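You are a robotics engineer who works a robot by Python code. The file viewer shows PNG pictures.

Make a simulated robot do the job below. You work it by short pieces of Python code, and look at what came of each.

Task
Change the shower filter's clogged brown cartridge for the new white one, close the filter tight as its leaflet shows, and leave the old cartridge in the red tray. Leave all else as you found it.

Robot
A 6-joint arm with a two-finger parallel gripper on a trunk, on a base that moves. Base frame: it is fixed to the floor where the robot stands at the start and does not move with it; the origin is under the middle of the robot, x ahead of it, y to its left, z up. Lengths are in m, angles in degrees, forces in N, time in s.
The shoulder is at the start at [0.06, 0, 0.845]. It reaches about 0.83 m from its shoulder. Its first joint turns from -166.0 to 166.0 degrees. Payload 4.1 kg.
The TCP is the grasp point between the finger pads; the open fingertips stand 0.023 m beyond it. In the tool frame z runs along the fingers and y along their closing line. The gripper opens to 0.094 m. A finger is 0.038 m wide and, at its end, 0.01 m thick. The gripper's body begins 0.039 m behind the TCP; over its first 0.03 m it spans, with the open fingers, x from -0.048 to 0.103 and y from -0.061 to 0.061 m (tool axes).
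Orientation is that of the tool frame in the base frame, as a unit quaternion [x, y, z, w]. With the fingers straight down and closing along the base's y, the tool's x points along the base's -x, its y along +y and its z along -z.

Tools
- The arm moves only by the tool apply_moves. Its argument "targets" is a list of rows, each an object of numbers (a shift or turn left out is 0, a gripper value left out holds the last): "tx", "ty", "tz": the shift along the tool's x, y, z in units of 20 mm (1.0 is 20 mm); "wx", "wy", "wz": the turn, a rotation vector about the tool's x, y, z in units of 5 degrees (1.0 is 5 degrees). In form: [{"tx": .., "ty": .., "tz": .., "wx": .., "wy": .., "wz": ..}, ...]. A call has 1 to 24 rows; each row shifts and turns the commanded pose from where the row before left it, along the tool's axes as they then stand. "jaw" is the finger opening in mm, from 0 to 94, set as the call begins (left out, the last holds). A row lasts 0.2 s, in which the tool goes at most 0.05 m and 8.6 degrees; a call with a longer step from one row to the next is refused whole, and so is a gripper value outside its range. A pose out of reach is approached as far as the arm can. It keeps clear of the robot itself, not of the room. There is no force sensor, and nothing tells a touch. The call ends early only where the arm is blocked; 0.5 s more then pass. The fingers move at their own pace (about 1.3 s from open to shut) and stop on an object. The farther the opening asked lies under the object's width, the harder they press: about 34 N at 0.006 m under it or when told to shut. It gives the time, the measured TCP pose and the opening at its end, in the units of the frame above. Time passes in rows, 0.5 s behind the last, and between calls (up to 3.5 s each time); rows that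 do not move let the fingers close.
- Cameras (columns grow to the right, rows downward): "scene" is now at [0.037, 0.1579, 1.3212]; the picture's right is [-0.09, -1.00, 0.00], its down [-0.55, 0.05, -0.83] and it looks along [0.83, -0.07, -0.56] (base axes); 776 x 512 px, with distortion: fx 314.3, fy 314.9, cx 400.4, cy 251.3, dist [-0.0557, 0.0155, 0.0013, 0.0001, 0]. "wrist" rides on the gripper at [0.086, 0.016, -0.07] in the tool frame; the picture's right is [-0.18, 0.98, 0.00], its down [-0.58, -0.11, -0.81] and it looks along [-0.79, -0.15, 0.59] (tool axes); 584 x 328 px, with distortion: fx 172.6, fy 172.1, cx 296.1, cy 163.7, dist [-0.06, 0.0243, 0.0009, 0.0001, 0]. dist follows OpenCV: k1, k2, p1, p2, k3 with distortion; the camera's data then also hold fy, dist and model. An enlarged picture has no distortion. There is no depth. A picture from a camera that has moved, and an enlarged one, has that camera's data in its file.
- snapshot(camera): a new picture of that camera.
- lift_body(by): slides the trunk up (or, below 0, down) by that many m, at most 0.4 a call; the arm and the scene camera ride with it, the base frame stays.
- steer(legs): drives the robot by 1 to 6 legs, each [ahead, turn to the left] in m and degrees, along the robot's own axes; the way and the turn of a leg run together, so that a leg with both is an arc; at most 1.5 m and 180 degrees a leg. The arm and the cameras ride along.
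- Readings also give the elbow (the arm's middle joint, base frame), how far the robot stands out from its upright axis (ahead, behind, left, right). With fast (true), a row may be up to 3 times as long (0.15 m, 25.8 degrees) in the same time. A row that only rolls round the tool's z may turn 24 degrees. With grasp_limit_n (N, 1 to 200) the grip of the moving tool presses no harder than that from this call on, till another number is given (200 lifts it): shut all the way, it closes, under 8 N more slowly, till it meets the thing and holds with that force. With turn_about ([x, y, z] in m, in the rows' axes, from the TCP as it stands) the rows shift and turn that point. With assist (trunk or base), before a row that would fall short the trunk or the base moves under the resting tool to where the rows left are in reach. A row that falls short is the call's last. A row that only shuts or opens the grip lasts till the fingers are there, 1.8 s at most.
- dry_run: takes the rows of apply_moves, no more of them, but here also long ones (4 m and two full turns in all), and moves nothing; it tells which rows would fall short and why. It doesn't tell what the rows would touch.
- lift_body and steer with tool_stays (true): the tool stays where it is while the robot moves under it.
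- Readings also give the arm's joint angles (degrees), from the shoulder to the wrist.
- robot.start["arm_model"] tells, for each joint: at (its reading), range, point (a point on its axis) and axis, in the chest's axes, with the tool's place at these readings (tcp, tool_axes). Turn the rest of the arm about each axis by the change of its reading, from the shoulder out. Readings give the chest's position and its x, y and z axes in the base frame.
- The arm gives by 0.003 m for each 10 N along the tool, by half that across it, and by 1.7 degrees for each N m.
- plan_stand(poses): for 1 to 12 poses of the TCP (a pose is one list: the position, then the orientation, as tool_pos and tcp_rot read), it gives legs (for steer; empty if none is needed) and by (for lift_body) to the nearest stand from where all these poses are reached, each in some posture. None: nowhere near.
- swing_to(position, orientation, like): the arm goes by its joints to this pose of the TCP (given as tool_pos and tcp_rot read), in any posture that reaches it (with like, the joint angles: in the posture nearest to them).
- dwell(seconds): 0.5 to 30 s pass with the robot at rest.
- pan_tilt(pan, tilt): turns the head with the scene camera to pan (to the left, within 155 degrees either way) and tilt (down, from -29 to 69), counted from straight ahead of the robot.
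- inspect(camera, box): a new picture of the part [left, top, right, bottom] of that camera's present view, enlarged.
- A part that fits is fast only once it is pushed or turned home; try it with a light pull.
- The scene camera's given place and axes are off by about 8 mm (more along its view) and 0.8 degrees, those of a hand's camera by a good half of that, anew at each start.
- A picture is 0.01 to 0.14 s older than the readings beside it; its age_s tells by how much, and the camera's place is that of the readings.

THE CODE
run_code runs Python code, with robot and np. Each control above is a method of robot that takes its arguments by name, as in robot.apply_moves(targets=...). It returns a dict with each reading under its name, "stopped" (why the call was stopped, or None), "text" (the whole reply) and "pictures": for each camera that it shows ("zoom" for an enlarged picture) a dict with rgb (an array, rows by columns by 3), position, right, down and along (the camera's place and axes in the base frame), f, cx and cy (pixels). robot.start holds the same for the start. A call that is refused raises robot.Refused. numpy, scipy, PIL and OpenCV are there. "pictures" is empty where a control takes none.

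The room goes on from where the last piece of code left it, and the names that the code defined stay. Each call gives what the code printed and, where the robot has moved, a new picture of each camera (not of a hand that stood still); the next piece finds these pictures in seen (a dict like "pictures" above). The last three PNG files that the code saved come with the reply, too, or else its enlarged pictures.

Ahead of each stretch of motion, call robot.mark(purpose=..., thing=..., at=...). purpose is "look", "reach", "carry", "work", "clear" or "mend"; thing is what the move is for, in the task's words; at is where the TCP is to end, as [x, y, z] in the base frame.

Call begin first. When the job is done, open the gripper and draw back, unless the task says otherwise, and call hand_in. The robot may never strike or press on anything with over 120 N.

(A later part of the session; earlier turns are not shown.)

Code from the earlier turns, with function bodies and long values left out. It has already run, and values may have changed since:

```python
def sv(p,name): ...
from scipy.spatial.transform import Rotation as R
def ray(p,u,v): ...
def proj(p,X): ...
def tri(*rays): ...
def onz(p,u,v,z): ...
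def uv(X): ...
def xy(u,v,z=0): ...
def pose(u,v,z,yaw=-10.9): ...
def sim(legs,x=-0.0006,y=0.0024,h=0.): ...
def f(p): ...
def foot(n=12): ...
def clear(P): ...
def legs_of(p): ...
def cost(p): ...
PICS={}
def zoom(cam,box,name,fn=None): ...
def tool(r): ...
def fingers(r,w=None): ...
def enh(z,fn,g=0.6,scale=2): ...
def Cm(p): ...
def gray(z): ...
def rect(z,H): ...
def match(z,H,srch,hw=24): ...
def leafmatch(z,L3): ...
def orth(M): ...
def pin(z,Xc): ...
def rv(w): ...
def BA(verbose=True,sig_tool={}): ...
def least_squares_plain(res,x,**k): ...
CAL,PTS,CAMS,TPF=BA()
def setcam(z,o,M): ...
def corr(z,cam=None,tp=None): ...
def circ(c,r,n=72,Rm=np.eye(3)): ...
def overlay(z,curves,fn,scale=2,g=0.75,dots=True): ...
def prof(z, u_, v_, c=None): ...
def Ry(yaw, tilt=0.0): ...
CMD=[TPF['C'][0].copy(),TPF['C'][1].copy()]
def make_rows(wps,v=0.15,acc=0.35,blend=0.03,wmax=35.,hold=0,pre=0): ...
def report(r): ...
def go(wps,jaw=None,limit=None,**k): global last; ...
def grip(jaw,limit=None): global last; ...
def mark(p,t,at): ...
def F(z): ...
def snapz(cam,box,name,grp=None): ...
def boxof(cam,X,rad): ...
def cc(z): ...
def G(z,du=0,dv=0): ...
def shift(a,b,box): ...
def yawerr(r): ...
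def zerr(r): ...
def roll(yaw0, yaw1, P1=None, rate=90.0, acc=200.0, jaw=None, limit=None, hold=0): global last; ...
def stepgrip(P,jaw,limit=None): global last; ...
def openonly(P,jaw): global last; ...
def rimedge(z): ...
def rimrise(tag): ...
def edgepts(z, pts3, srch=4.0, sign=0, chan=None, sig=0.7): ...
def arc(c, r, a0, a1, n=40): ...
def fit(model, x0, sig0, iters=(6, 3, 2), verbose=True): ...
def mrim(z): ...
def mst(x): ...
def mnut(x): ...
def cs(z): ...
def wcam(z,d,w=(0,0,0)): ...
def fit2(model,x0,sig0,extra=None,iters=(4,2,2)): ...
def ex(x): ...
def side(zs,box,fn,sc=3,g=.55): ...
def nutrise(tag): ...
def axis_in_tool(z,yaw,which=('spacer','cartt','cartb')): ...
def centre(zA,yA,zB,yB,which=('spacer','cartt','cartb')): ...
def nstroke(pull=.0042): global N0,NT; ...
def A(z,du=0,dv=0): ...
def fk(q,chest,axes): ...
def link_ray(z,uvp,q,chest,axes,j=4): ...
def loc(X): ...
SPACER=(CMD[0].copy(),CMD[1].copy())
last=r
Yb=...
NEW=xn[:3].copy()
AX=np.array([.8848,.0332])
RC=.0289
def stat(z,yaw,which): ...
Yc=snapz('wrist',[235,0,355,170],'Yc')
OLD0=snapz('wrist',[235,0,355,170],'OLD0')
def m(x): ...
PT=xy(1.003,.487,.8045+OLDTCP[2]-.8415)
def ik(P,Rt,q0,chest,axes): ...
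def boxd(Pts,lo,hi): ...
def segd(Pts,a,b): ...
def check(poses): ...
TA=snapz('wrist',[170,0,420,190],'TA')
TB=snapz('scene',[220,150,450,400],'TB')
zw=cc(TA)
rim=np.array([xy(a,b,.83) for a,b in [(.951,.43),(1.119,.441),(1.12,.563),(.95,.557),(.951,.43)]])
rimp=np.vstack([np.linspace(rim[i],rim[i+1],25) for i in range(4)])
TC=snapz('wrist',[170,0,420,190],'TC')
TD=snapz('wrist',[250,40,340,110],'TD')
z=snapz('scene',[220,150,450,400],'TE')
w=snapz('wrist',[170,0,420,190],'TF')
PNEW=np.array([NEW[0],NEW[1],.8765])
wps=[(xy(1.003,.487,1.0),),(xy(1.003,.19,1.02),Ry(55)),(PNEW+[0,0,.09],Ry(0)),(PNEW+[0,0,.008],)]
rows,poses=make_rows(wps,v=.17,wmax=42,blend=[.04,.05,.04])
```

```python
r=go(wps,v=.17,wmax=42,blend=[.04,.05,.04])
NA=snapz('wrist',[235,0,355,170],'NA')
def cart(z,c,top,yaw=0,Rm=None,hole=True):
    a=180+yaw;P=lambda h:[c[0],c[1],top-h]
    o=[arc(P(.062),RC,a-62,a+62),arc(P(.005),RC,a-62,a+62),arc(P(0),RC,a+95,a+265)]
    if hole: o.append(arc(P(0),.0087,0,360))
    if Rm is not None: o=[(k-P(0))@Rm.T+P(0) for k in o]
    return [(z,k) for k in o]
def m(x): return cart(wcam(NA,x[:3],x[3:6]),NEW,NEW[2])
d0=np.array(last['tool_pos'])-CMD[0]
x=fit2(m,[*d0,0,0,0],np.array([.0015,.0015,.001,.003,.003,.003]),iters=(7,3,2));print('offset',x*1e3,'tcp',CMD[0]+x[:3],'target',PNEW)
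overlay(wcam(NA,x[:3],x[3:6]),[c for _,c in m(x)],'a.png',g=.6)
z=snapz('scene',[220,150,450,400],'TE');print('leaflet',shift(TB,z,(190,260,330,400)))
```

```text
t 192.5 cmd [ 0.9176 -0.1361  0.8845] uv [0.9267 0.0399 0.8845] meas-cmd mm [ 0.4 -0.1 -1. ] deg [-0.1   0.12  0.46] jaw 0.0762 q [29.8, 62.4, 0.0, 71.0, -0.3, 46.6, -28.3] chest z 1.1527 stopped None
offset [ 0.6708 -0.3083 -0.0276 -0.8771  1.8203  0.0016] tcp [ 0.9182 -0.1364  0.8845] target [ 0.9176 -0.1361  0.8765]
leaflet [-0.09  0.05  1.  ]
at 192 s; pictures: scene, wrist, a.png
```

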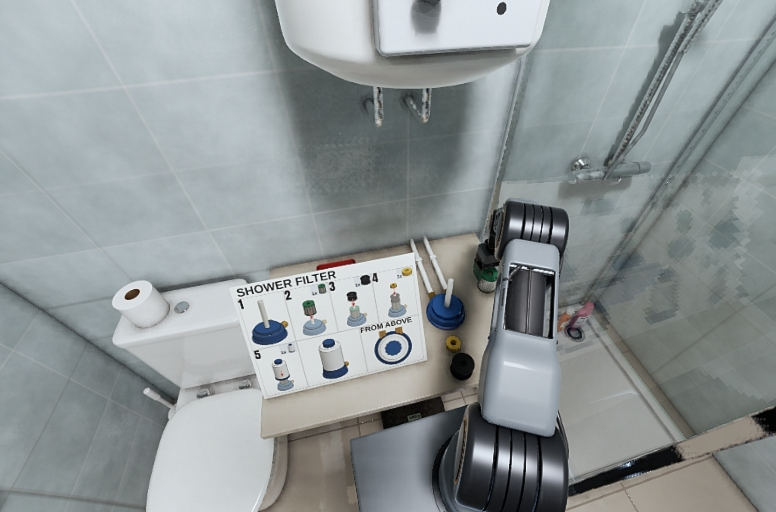

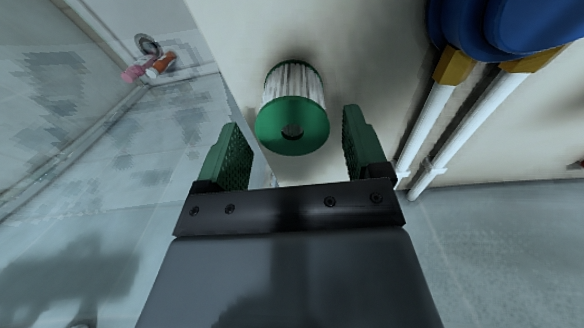

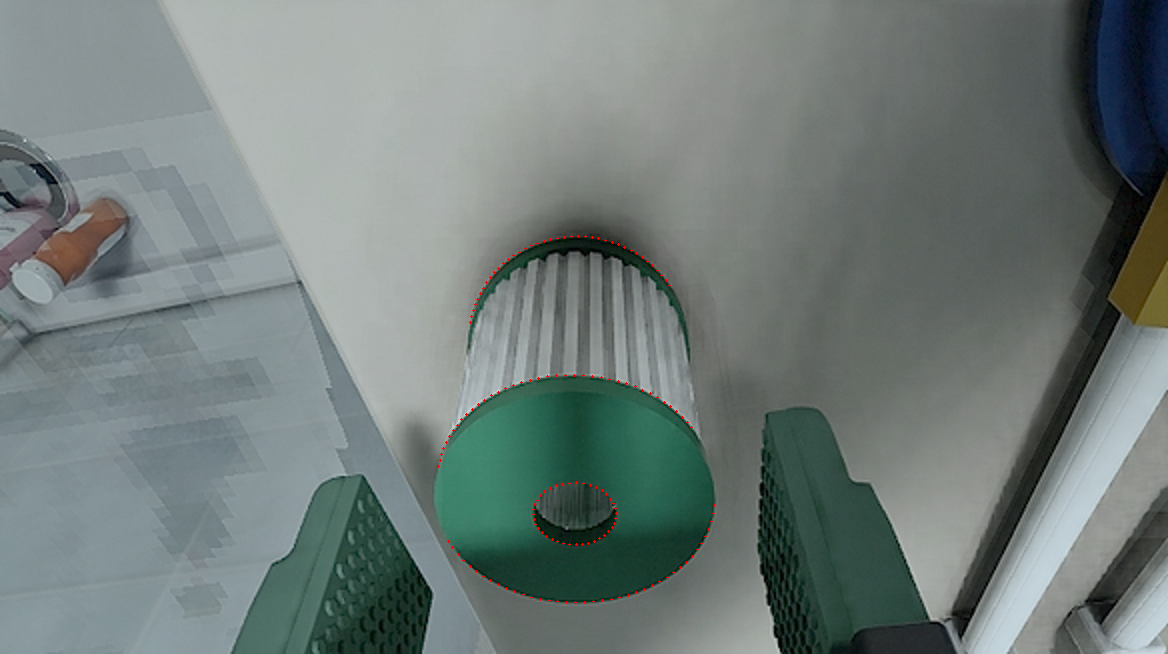

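```python
go([(PNEW-x[:3],)],v=.025,jaw=70)
grip(0)
NB=snapz('wrist',[235,0,355,170],'NB')
def inhand(z,top0=.0147,x0=(0,0,0,0,0)):
    # pose of the held cartridge in a tool frame set upright at the origin
    zc=corr(z,tp=(np.zeros(3),Ry(0)))
    def m(x): return cart(zc,x[:2],-top0+x[2],Rm=rv([x[3],x[4],0]))
    x=fit2(m,x0,np.array([.003,.003,.002,.01,.01]),iters=(6,3,2));top=np.array([x[0],x[1],-top0+x[2]]);bot=top+rv([x[3],x[4],0])@[0,0,-.062]
    print('top',(uv(top)*1e3).round(2),'bottom',(uv(bot)*1e3).round(2));return top,bot,(zc,[c for _,c in m(x)])
t_,b_,_=inhand(NB);print('old one:');inhand(PICS['OLDUP'])
mark('carry','new white cartridge',[*AX,.918])
if last['gripper_width']>.054:
    hov=np.array([*AX,.9538+.009])-b_
    r=go([(PNEW+[0,0,.175],),(hov+[0,0,.012],),(hov,)],v=.14,blend=[.05,.01])
NC=snapz('wrist',[235,0,355,170],'NC');ND=snapz('scene',[425,245,480,335],'ND');NE=snapz('wrist',[250,0,340,100],'NE')
t_,b_,o=inhand(NC);overlay(*o,'a.png',g=.6);enh(ND,'b.png',.7)
```

```text
t 193.4 cmd [ 0.9169 -0.1358  0.8765] uv [0.926  0.0401 0.8765] meas-cmd mm [-1.4 -1.  -1.3] deg [0.01 0.11 0.46] jaw 0.07 q [29.9, 63.3, 0.0, 70.9, -0.3, 45.9, -28.3] chest z 1.1527 stopped None
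t 195.0 cmd [ 0.9169 -0.1358  0.8765] uv [0.926  0.0401 0.8765] meas-cmd mm [-1.2 -1.  -1.4] deg [0.01 0.11 0.46] jaw 0.0563 q [29.9, 63.3, 0.0, 70.7, -0.2, 46.0, -28.4] chest z 1.1527 stopped None
top [  0.17  -0.19 -14.39] bottom [  0.37  -0.09 -76.39]
old one:
top [  1.1   -0.22 -14.7 ] bottom [  1.2   -0.01 -76.7 ]
t 198.4 cmd [0.8845 0.0334 1.0392] uv [0.8622 0.2    1.0392] meas-cmd mm [ 1.4 -1.7  0.4] deg [0.02 0.23 0.46] jaw 0.0563 q [15.5, 26.5, 0.0, 105.8, -0.2, 47.9, -14.0] chest z 1.1527 stopped None
top [  0.23  -0.22 -14.47] bottom [  0.47  -0.1  -76.47]
at 198 s; pictures: scene, wrist, a.png, b.png
```

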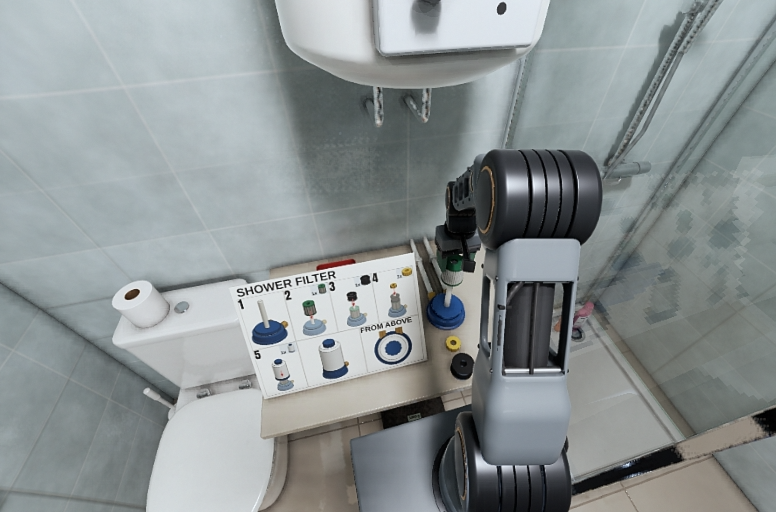

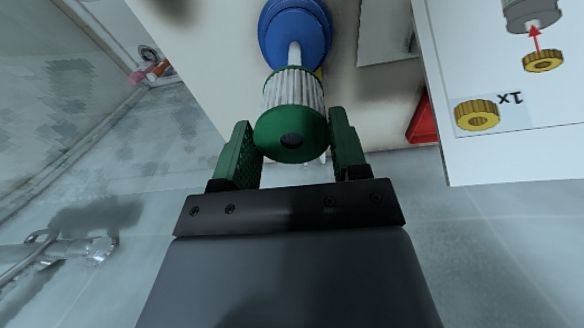

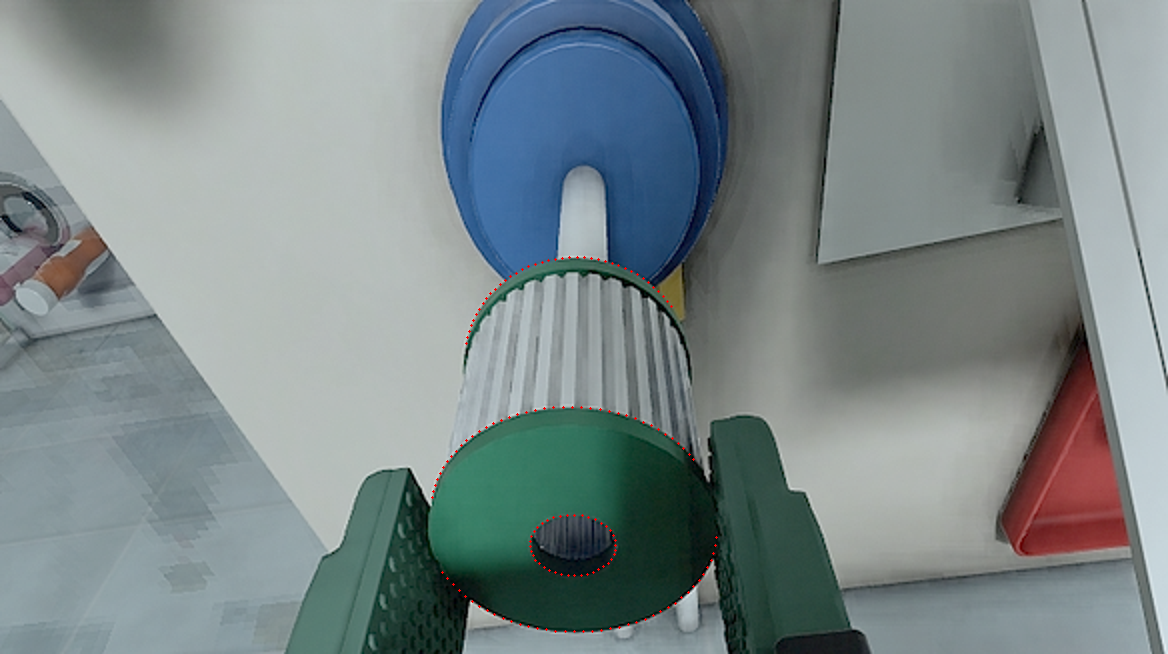

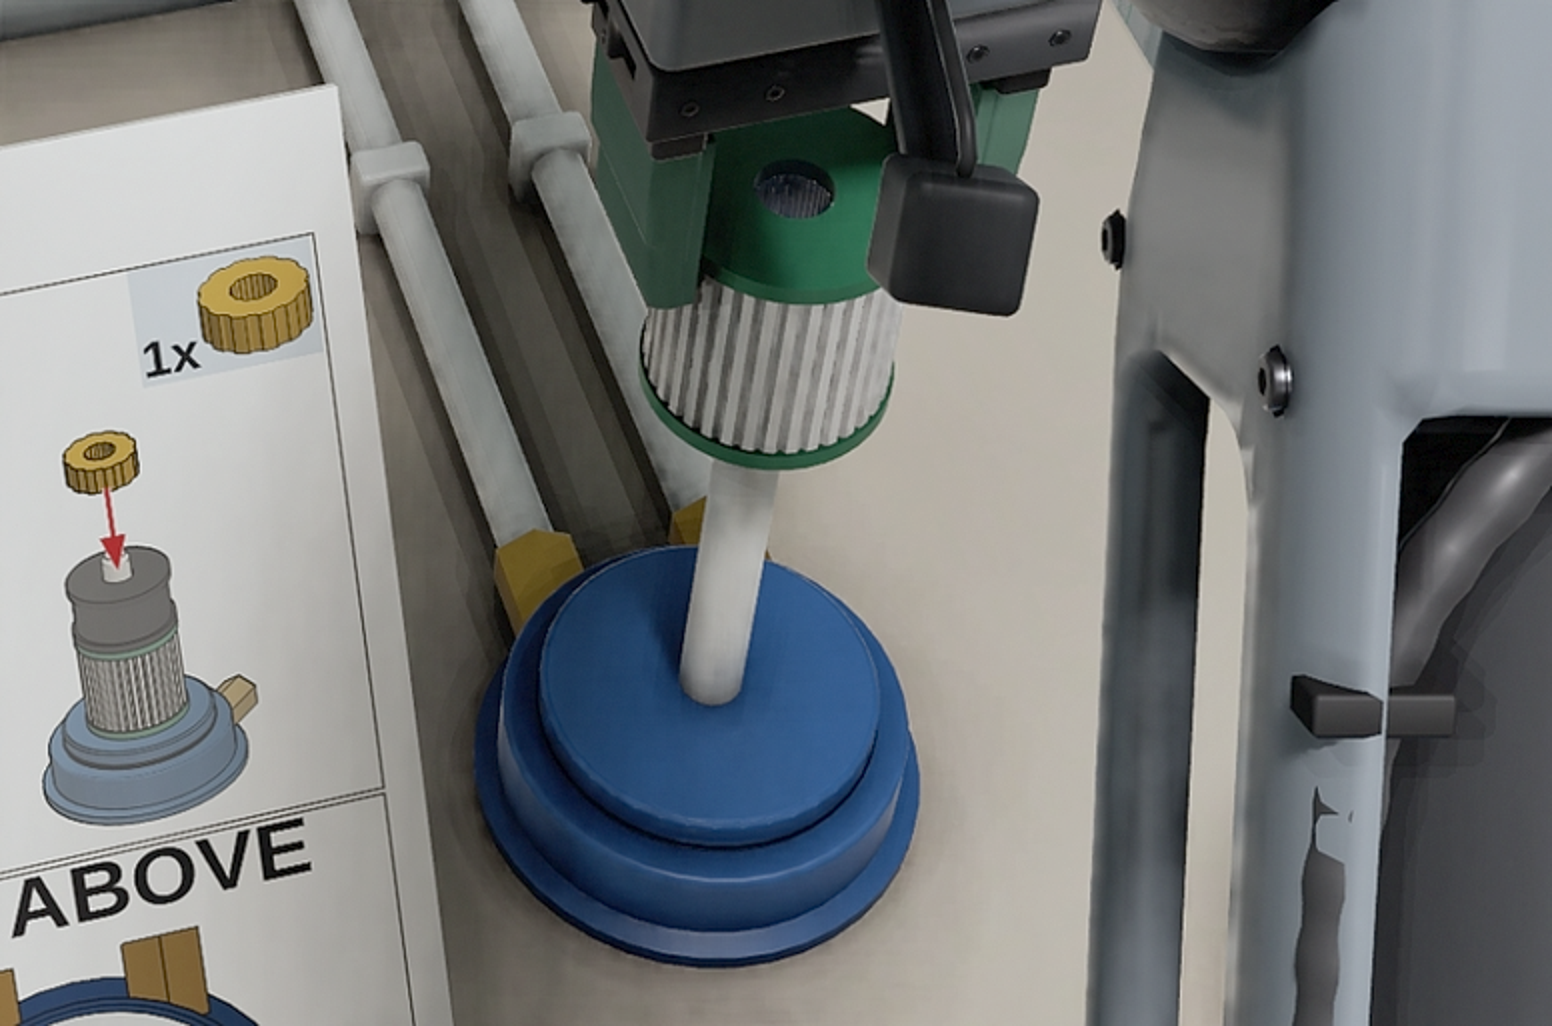

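```python
def rodsil(z,r,z0,z1,n=25):
    h=AX-z['position'][:2];h/=np.linalg.norm(h);p=np.array([-h[1],h[0]]);zz=np.linspace(z0,z1,n)
    return [(z,np.c_[np.tile(AX+s*r*p,(n,1)),zz]) for s in (-1,1)]
def scam(z,d): 
    z=corr(z,'scene') if False else z
    M=Cm(z);return setcam(z,z['position']+M@CAL[6:9]+d,M@rv(CAL[9:12]))
RR=.0075
def align(zw,zw2,zs,top,bot,rodtop=.89):
    Rc=CMD[1]@Ry(0).T
    def m(x):
        w,w2,s=wcam(zw,x[:3],x[3:6]),wcam(zw2,x[:3],x[3:6]),scam(zs,x[6:9]);Rm=rv(x[3:6])@Rc
        T=CMD[0]+x[:3]+Rm@top;B=CMD[0]+x[:3]+Rm@bot;c=lambda h:[*AX,h]
        return [(w2,arc(c(.8001),.0578,95,265)),(w2,arc(c(.8415),x[9],110,250,20))]+rodsil(w2,x[9],.847,rodtop-.005)+[(s,arc(c(.8001),.0578,70,235)),(s,arc(c(.8415),x[9],85,225,20))]+rodsil(s,x[9],.847,rodtop)+[(s,arc(B,RC,75,230)),(s,arc(T,.0087,0,360)),(s,arc(T-[0,0,.005],RC,120,180,20))]
    d0=np.array(last['tool_pos'])-CMD[0];w0=R.from_matrix(tool(last)[1].as_matrix()@CMD[1].T).as_rotvec()
    x=fit2(m,[*d0,*w0,0,0,0,RR],np.array([.001,.001,.001,.003,.003,.003,.0015,.0015,.0015,.0005]),iters=(5,3,2))
    B=CMD[0]+x[:3]+rv(x[3:6])@Rc@bot;print('fit',(x*1e3).round(2),'\nbore - rod top (x,y,z) mm',((B-[*AX,.9538])*1e3).round(2))
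    mm=m(x);overlay(mm[0][0],[c for _,c in mm[:4]],'a.png',g=.6);overlay(mm[4][0],[c for _,c in mm[4:]],'b.png',g=.7)
    return x,B-[*AX,.9538]
x,err=align(NC,NE,ND,t_,b_)
```

```text
fit [ 1.59 -1.25 -0.33 -0.07  6.3   8.04  0.45 -0.45 -1.61  7.9 ] 
bore - rod top (x,y,z) mm [ 1.2  -1.28  8.59]
at 198 s; pictures: a.png, b.png
```

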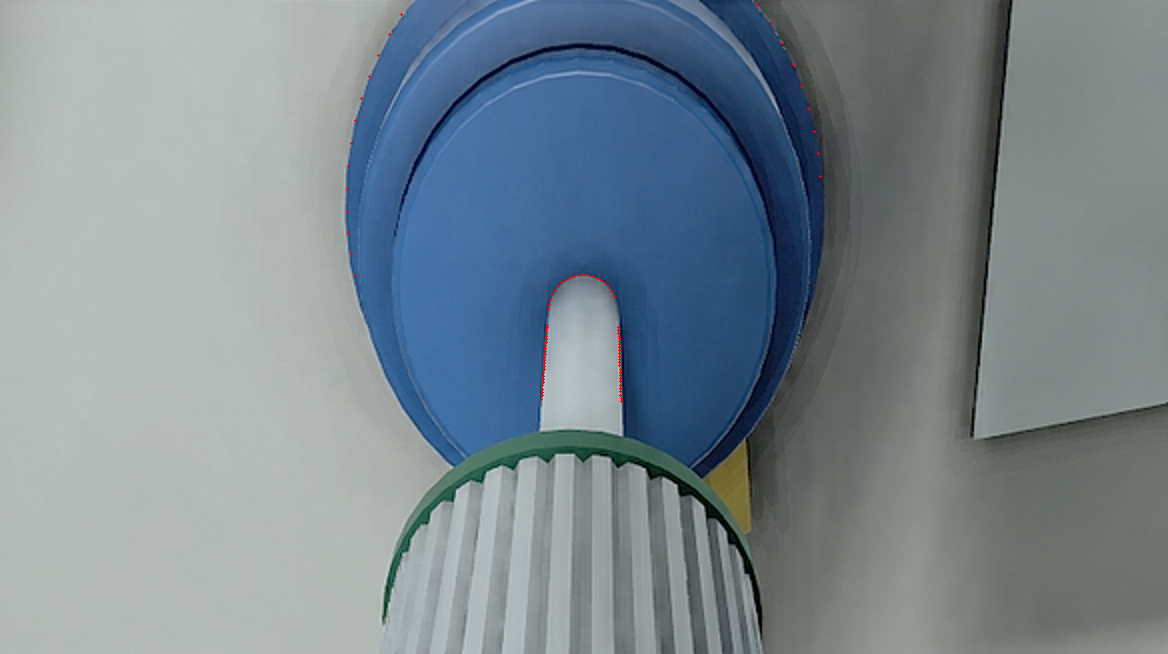

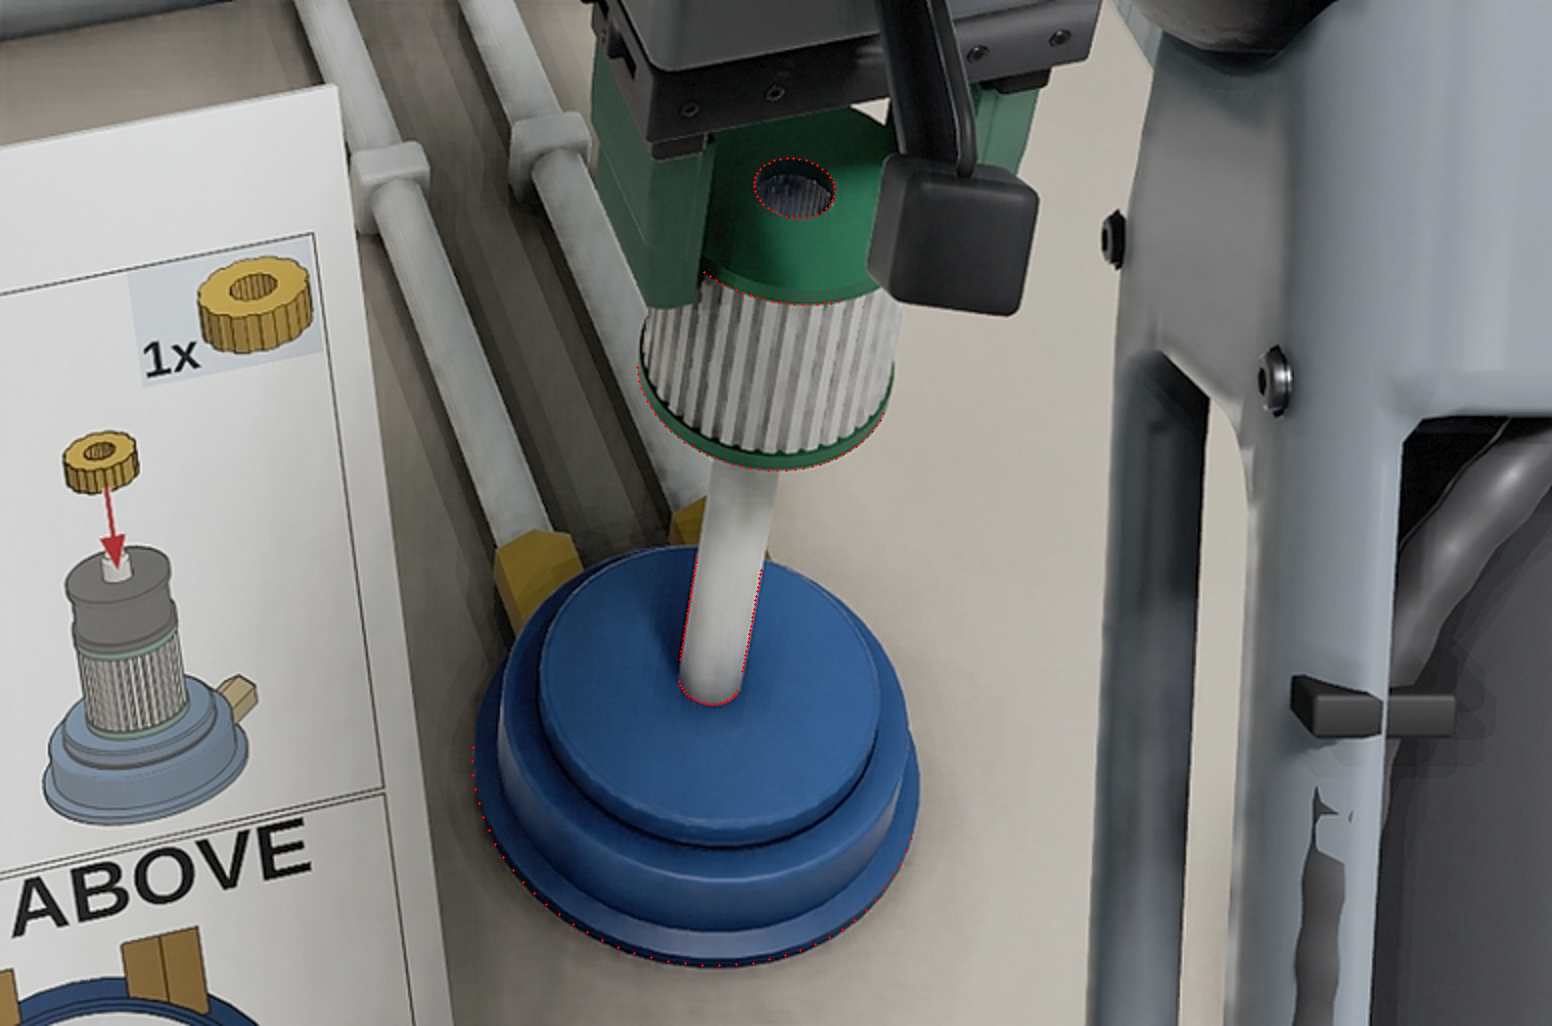

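```python
B0=CMD[0]-[err[0],err[1],0]
r=go([(B0-[0,0,.003],),(B0-[0,0,.017],)],v=.02,blend=.002)
w=snapz('wrist',[235,0,355,170],'tmp');t2,b2,o=inhand(w)
ok=(not r['stopped']) and zerr(r)>-9 and zerr(r)<3 and np.linalg.norm(b2-b_)<.002
print(ok)
if ok:
    zend=.8415-b_[2]
    r=go([(np.array([B0[0],B0[1],zend+.006]),)],v=.06)
    w=snapz('wrist',[235,0,355,170],'tmp');t2,b2,o=inhand(w)
overlay(*o,'a.png',g=.6);z=snapz('scene',[425,245,480,335],'tmp2');enh(z,'b.png',.7)
```

```text
t 199.8 cmd [0.8833 0.0346 1.0222] uv [0.8608 0.201  1.0222] meas-cmd mm [ 0.  -1.8  1.3] deg [0.01 0.11 0.35] jaw 0.0563 q [15.6, 28.2, 0.0, 106.7, 0.0, 45.2, -14.2] chest z 1.1527 stopped None
top [  0.22  -0.22 -14.47] bottom [  0.5   -0.11 -76.47]
True
t 202.1 cmd [0.8833 0.0346 0.924 ] uv [0.8608 0.201  0.924 ] meas-cmd mm [ 0.  -0.7 -1.3] deg [-0.11  0.01  0.35] jaw 0.0563 q [15.3, 40.9, 0.0, 106.8, -0.3, 32.3, -13.8] chest z 1.1527 stopped None
top [  0.23  -0.19 -14.49] bottom [  0.71  -0.11 -76.49]
at 202 s; pictures: scene, wrist, a.png, b.png
```

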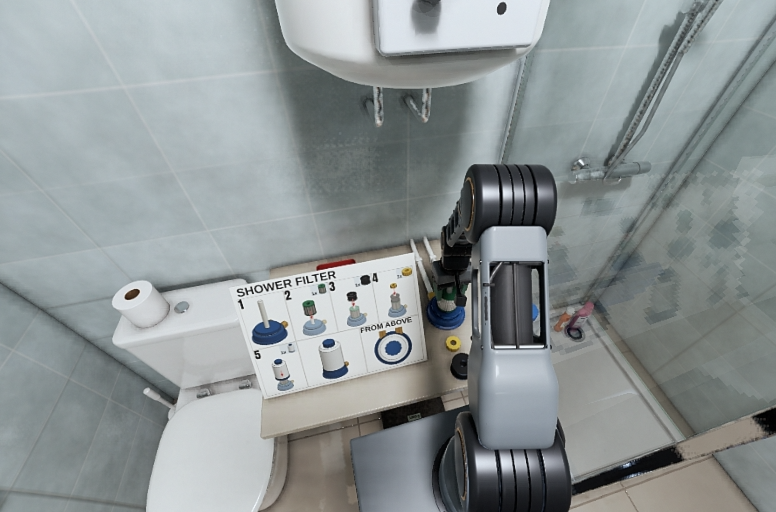

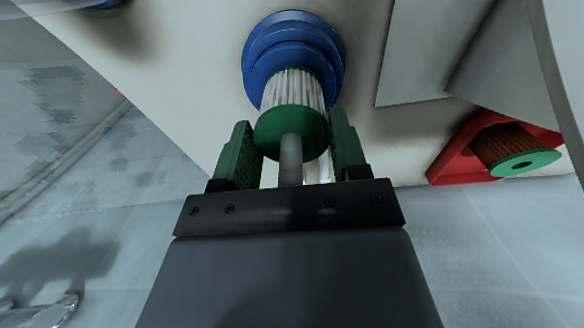

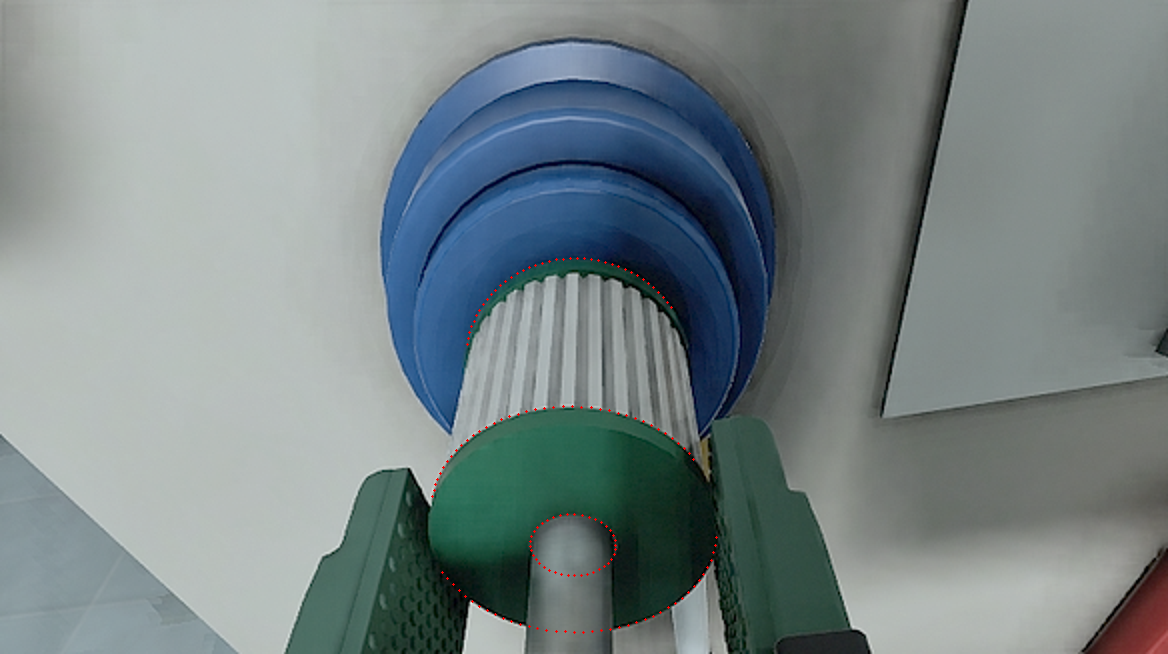

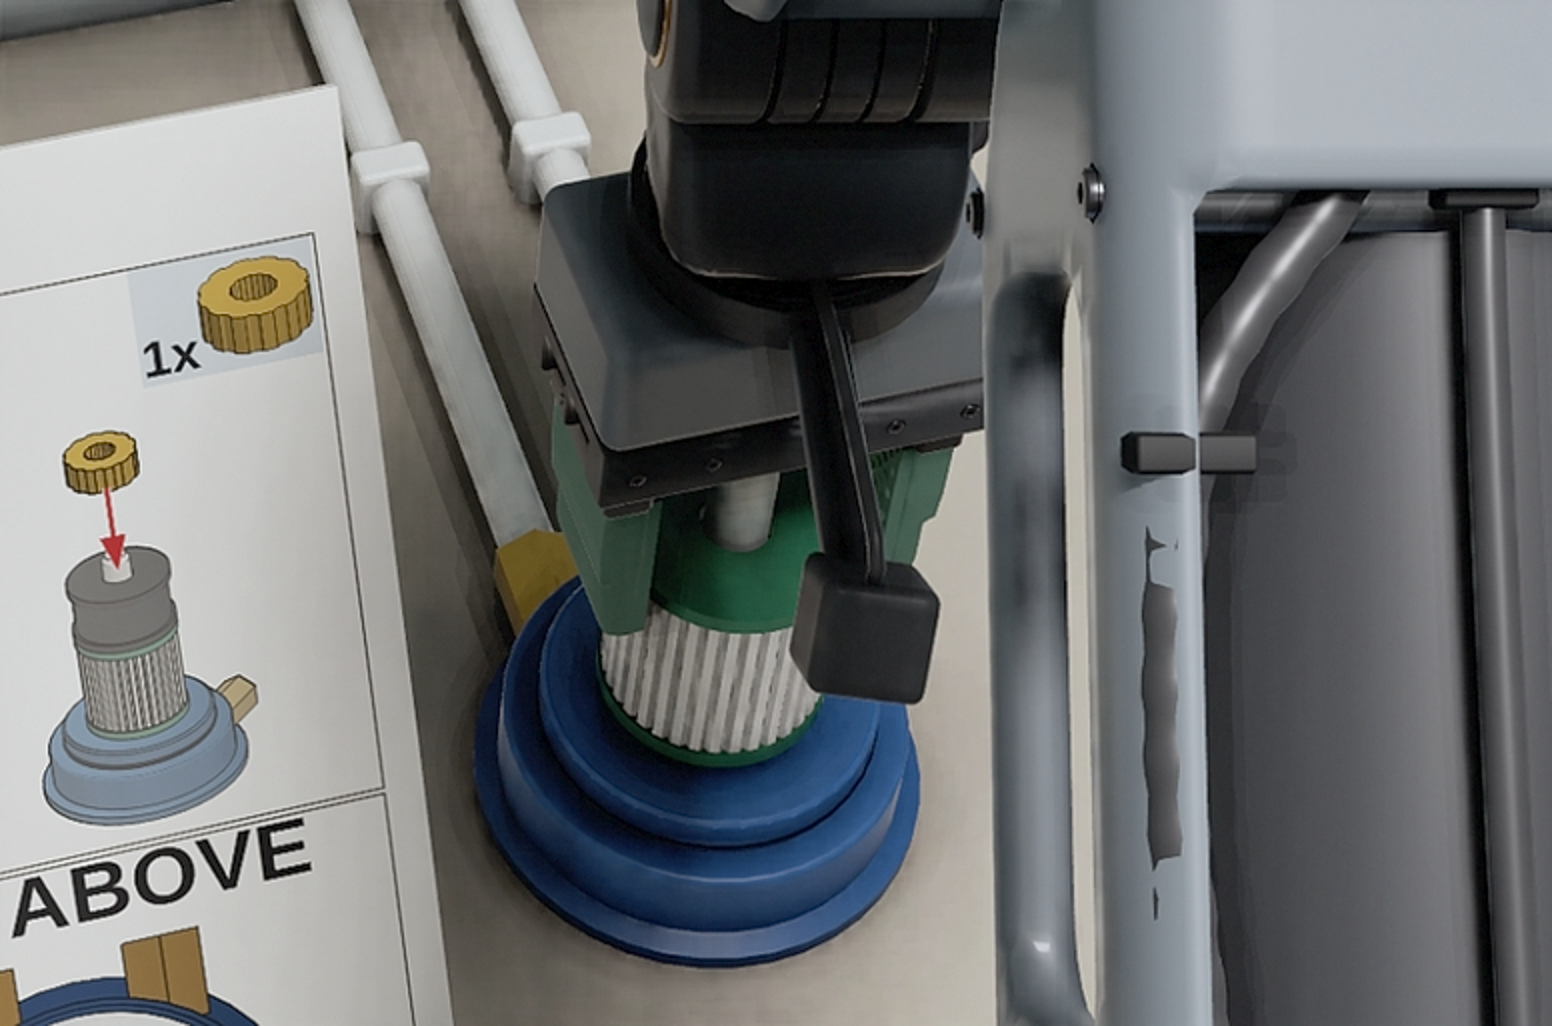

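```python
mark('work','new white cartridge',[*AX,.918])
r=go([(np.array([B0[0],B0[1],.9150]),)],v=.015)
w=snapz('wrist',[235,0,355,170],'NS');t2,b2,o=inhand(w)
def m(x): return stat(wcam(w,x[:3],x[3:6]),0,['flange','cartb','capl','capb'])
d0=np.array(last['tool_pos'])-CMD[0]
x=fit2(m,[*d0,0,0,0],np.array([.001,.001,.001,.003,.003,.003]),iters=(5,3,2));print('tcp',CMD[0]+x[:3],x[3:]*1e3)
print('base vs old',shift(OLD0,w,(235,15,345,100)),'cap vs old',shift(OLD0,w,(235,215,345,300)))
side([OLD0,w],(170,0,410,327),'a.png',3)
z=snapz('scene',[410,235,500,325],'tmp2');side([Yb,z],(210,250,460,512),'b.png',3)
```

```text
t 203.1 cmd [0.8833 0.0346 0.915 ] uv [0.8608 0.201  0.915 ] meas-cmd mm [ 0.2 -2.7  2. ] deg [-0.09  0.24  0.35] jaw 0.0563 q [15.4, 42.0, 0.0, 106.2, -0.2, 32.1, -13.9] chest z 1.1529 stopped None
top [  0.14  -0.14 -14.34] bottom [  0.41  -0.02 -76.34]
tcp [0.8846 0.0334 0.918 ] [1.0135 4.0457 0.0043]
base vs old [ 0.96 -0.29  0.98] cap vs old [1.57 0.9  0.92]
at 203 s; pictures: scene, wrist, a.png, b.png
```

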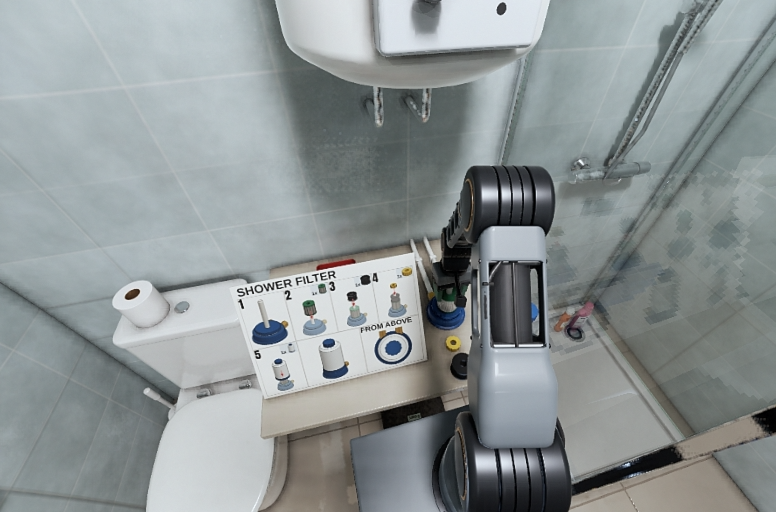

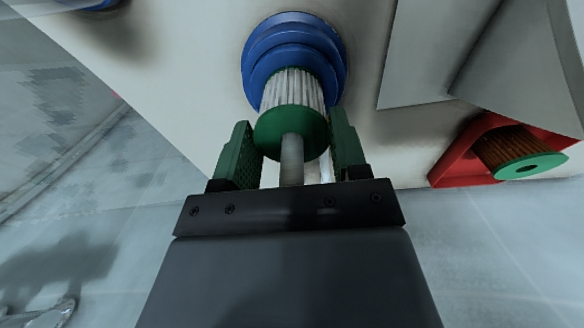

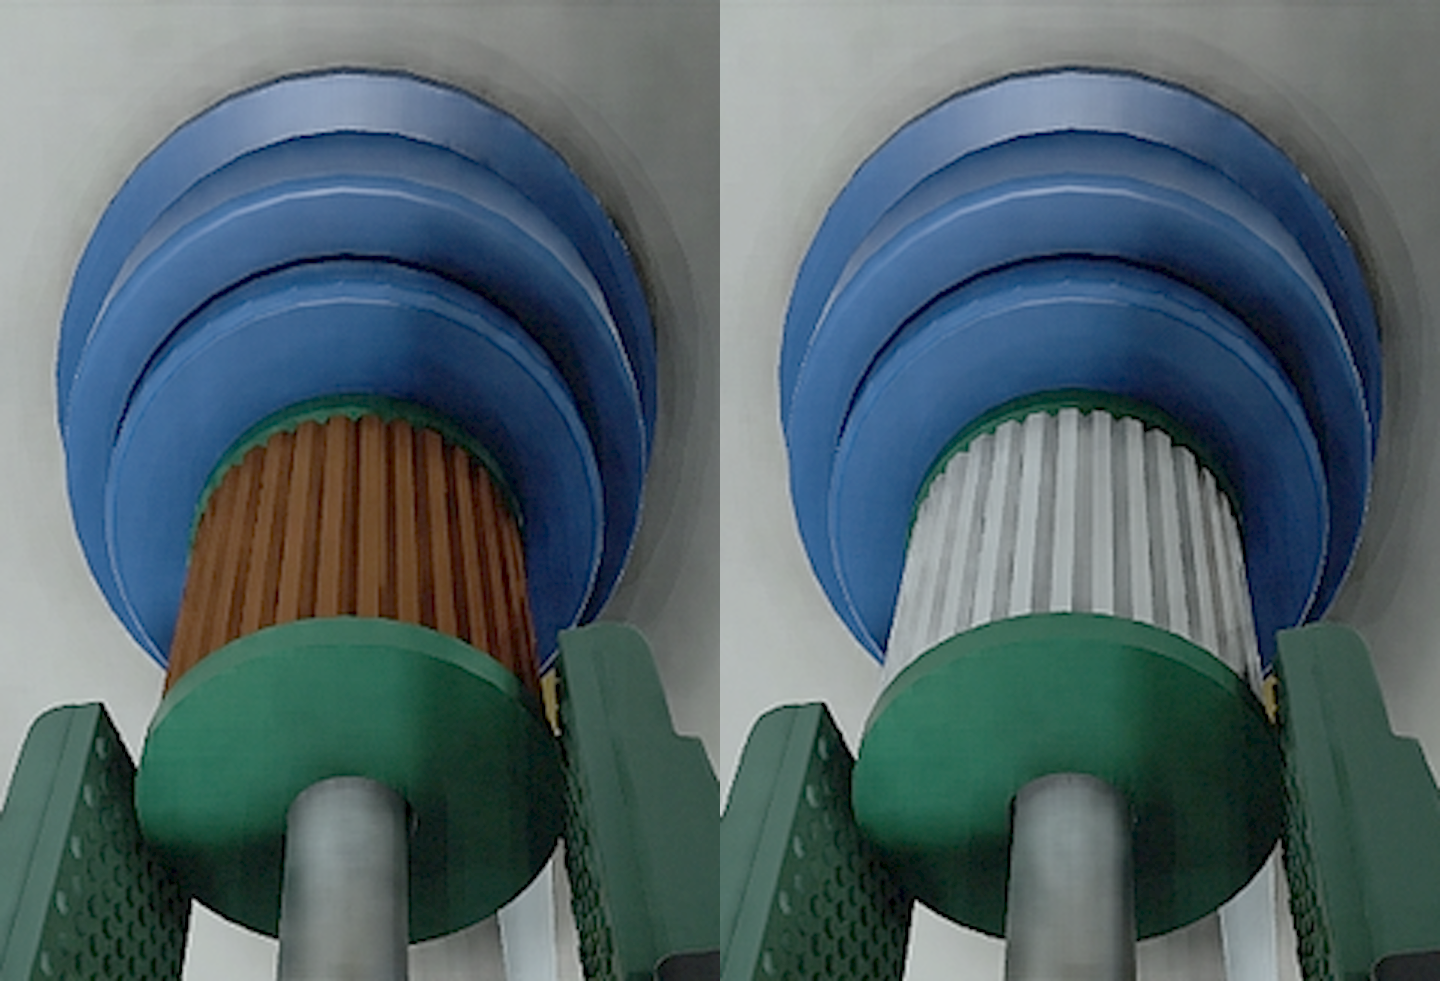

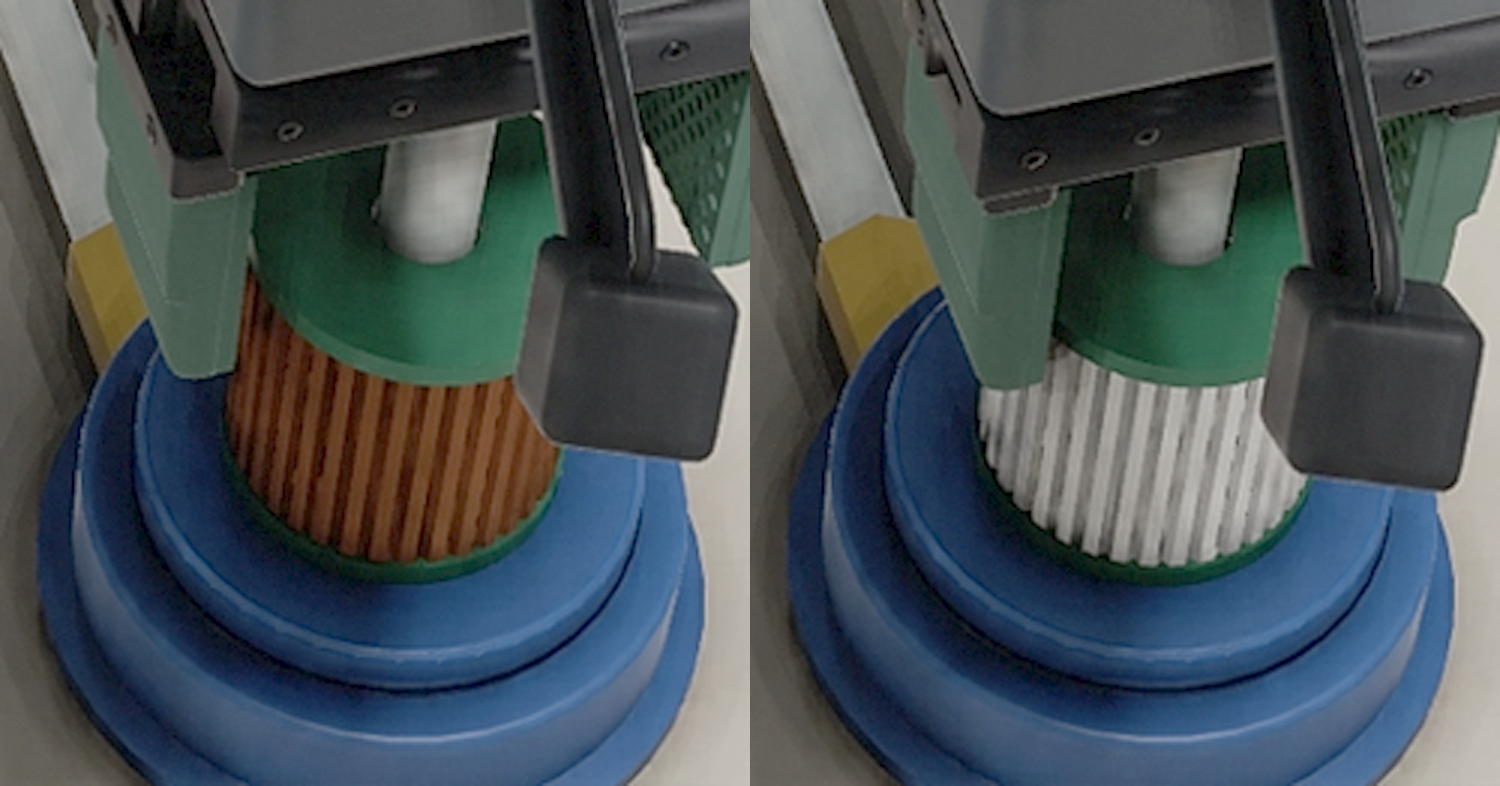

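```python
r=go([(np.array([B0[0],B0[1],.9115]),)],v=.015)
w1=snapz('wrist',[235,0,355,170],'tmp');print('pressed: base',shift(w,w1,(235,15,345,100)),'cap',shift(w,w1,(235,190,345,240)))
r=go([(np.array([B0[0],B0[1],.9208]),)],v=.015)
w2=snapz('wrist',[235,0,355,170],'tmp');print('pulled: base',shift(w,w2,(235,15,345,100)),'cap',shift(w,w2,(235,190,345,240)))
z2=snapz('scene',[410,235,500,325],'tmp2');print('scene: cartridge',shift(z,z2,(310,385,385,450)),'base',shift(z,z2,(260,465,400,505)))
side([z,z2],(210,250,460,512),'b.png',3)
```

```text
t 203.7 cmd [0.8833 0.0346 0.9115] uv [0.8608 0.201  0.9115] meas-cmd mm [ 0.2 -2.7  5.5] deg [-0.11  0.01  0.35] jaw 0.0563 q [15.5, 42.1, 0.0, 106.1, -0.1, 31.9, -14.0] chest z 1.154 stopped None
pressed: base [ 0.04 -0.88  0.99] cap [-0.03  0.11  0.99]
t 204.8 cmd [0.8833 0.0346 0.9208] uv [0.8608 0.201  0.9208] meas-cmd mm [ 0.2 -0.9 -0.7] deg [-0.1   0.12  0.35] jaw 0.0563 q [15.3, 41.4, 0.0, 106.5, -0.3, 32.2, -13.7] chest z 1.1519 stopped None
pulled: base [-1.76 -1.9   0.98] cap [-0.05  0.12  0.99]
scene: cartridge [-1.21 -2.83  0.96] base [0.14 0.09 0.99]
at 205 s; pictures: scene, wrist, b.png
```

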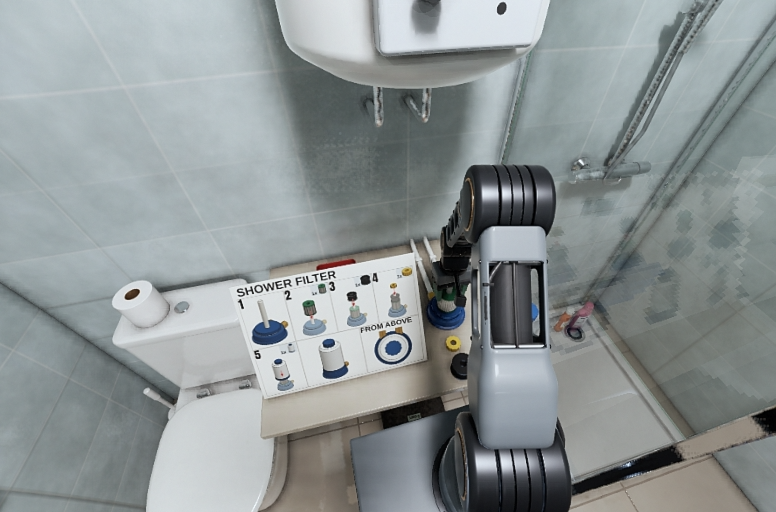

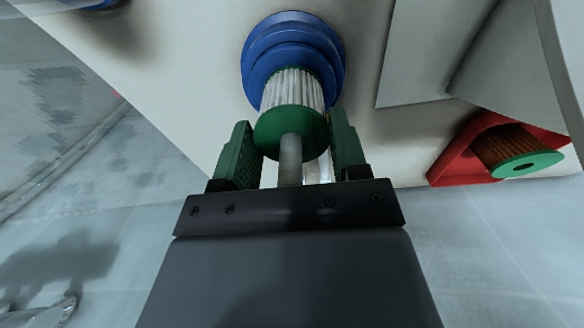

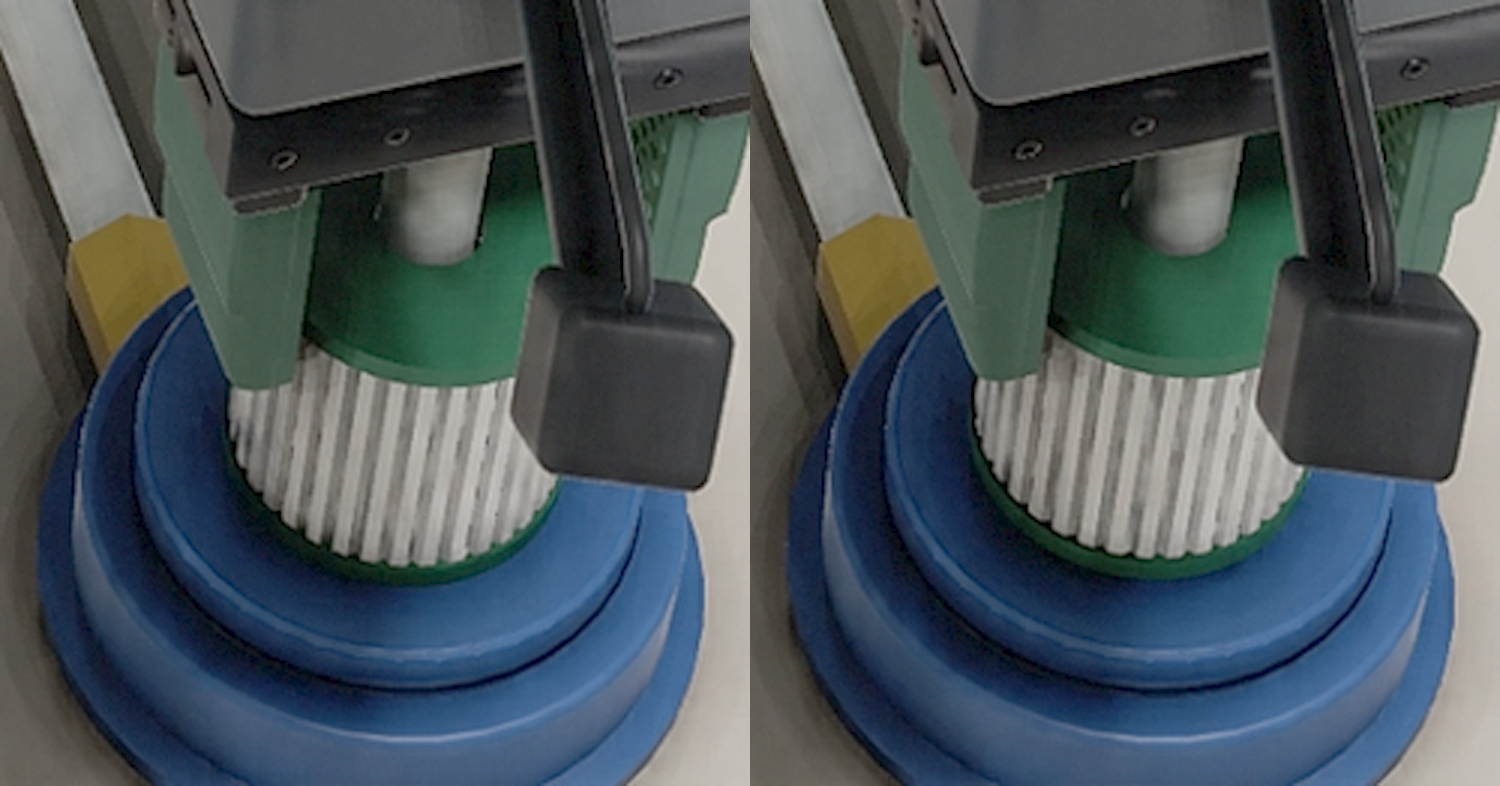

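```python
r=go([(np.array([B0[0],B0[1],.9165]),)],v=.015)
mark('clear','new white cartridge',[*AX,.99])
grip(78)
w=snapz('wrist',[235,0,355,170],'NS2');side([Yc,w],(170,0,410,327),'a.png',3)
SP=SPACER[0]+np.array([-.0005,-.003,0])
mark('reach','black spacer',SP)
wps=[(A(.95),),(xy(.70,.213,.95),),(SP+[0,0,.045],),(SP+[0,0,.008],)]
rows,poses=make_rows(wps,v=.14,blend=[.02,.05,.02]);print(len(rows),robot.dry_run(targets=rows)['text']);check(poses[1::3])
```

```text
t 205.4 cmd [0.8833 0.0346 0.9165] uv [0.8608 0.201  0.9165] meas-cmd mm [ 0.2 -1.8  2.6] deg [-0.1   0.12  0.35] jaw 0.0563 q [15.4, 41.8, 0.0, 106.4, -0.2, 31.9, -13.9] chest z 1.152 stopped None
t 206.4 cmd [0.8833 0.0346 0.9165] uv [0.8608 0.201  0.9165] meas-cmd mm [ 0.2 -1.5 -0.3] deg [-0.1   0.12  0.35] jaw 0.0782 q [15.4, 41.9, 0.0, 106.4, -0.2, 31.7, -13.8] chest z 1.1519 stopped None
14 every row is in reach
[0.861 0.2   0.94 ] err 4e-16 body 0.033 wrist 0.039 forearm 0.067 elbow 0.219 elbow at [0.65 0.25 1.37] [ 15.  38.   0. 107.   0.  34. -13.]
[0.792 0.206 0.95 ] err 1e-15 body 0.027 wrist 0.061 forearm 0.099 elbow 0.263 elbow at [0.61 0.26 1.41] [ 17.  29.   0. 123.   0.  28. -15.]
[0.717 0.212 0.946] err 1e-15 body 0.039 wrist 0.106 forearm 0.150 elbow 0.298 elbow at [0.58 0.26 1.43] [ 20.  22.   0. 138.   0.  20. -18.]
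[0.689 0.215 0.886] err 1e-15 body 0.033 wrist 0.100 forearm 0.144 elbow 0.251 elbow at [0.62 0.24 1.39] [ 21.  33.   0. 141.   0.   6. -19.]
[0.686 0.215 0.835] err 1e-15 body 0.019 wrist 0.081 forearm 0.123 elbow 0.202 elbow at [0.66 0.22 1.35] [ 21.  44.   0. 137.   0.  -2. -19.]
at 206 s; pictures: scene, wrist, a.png
```

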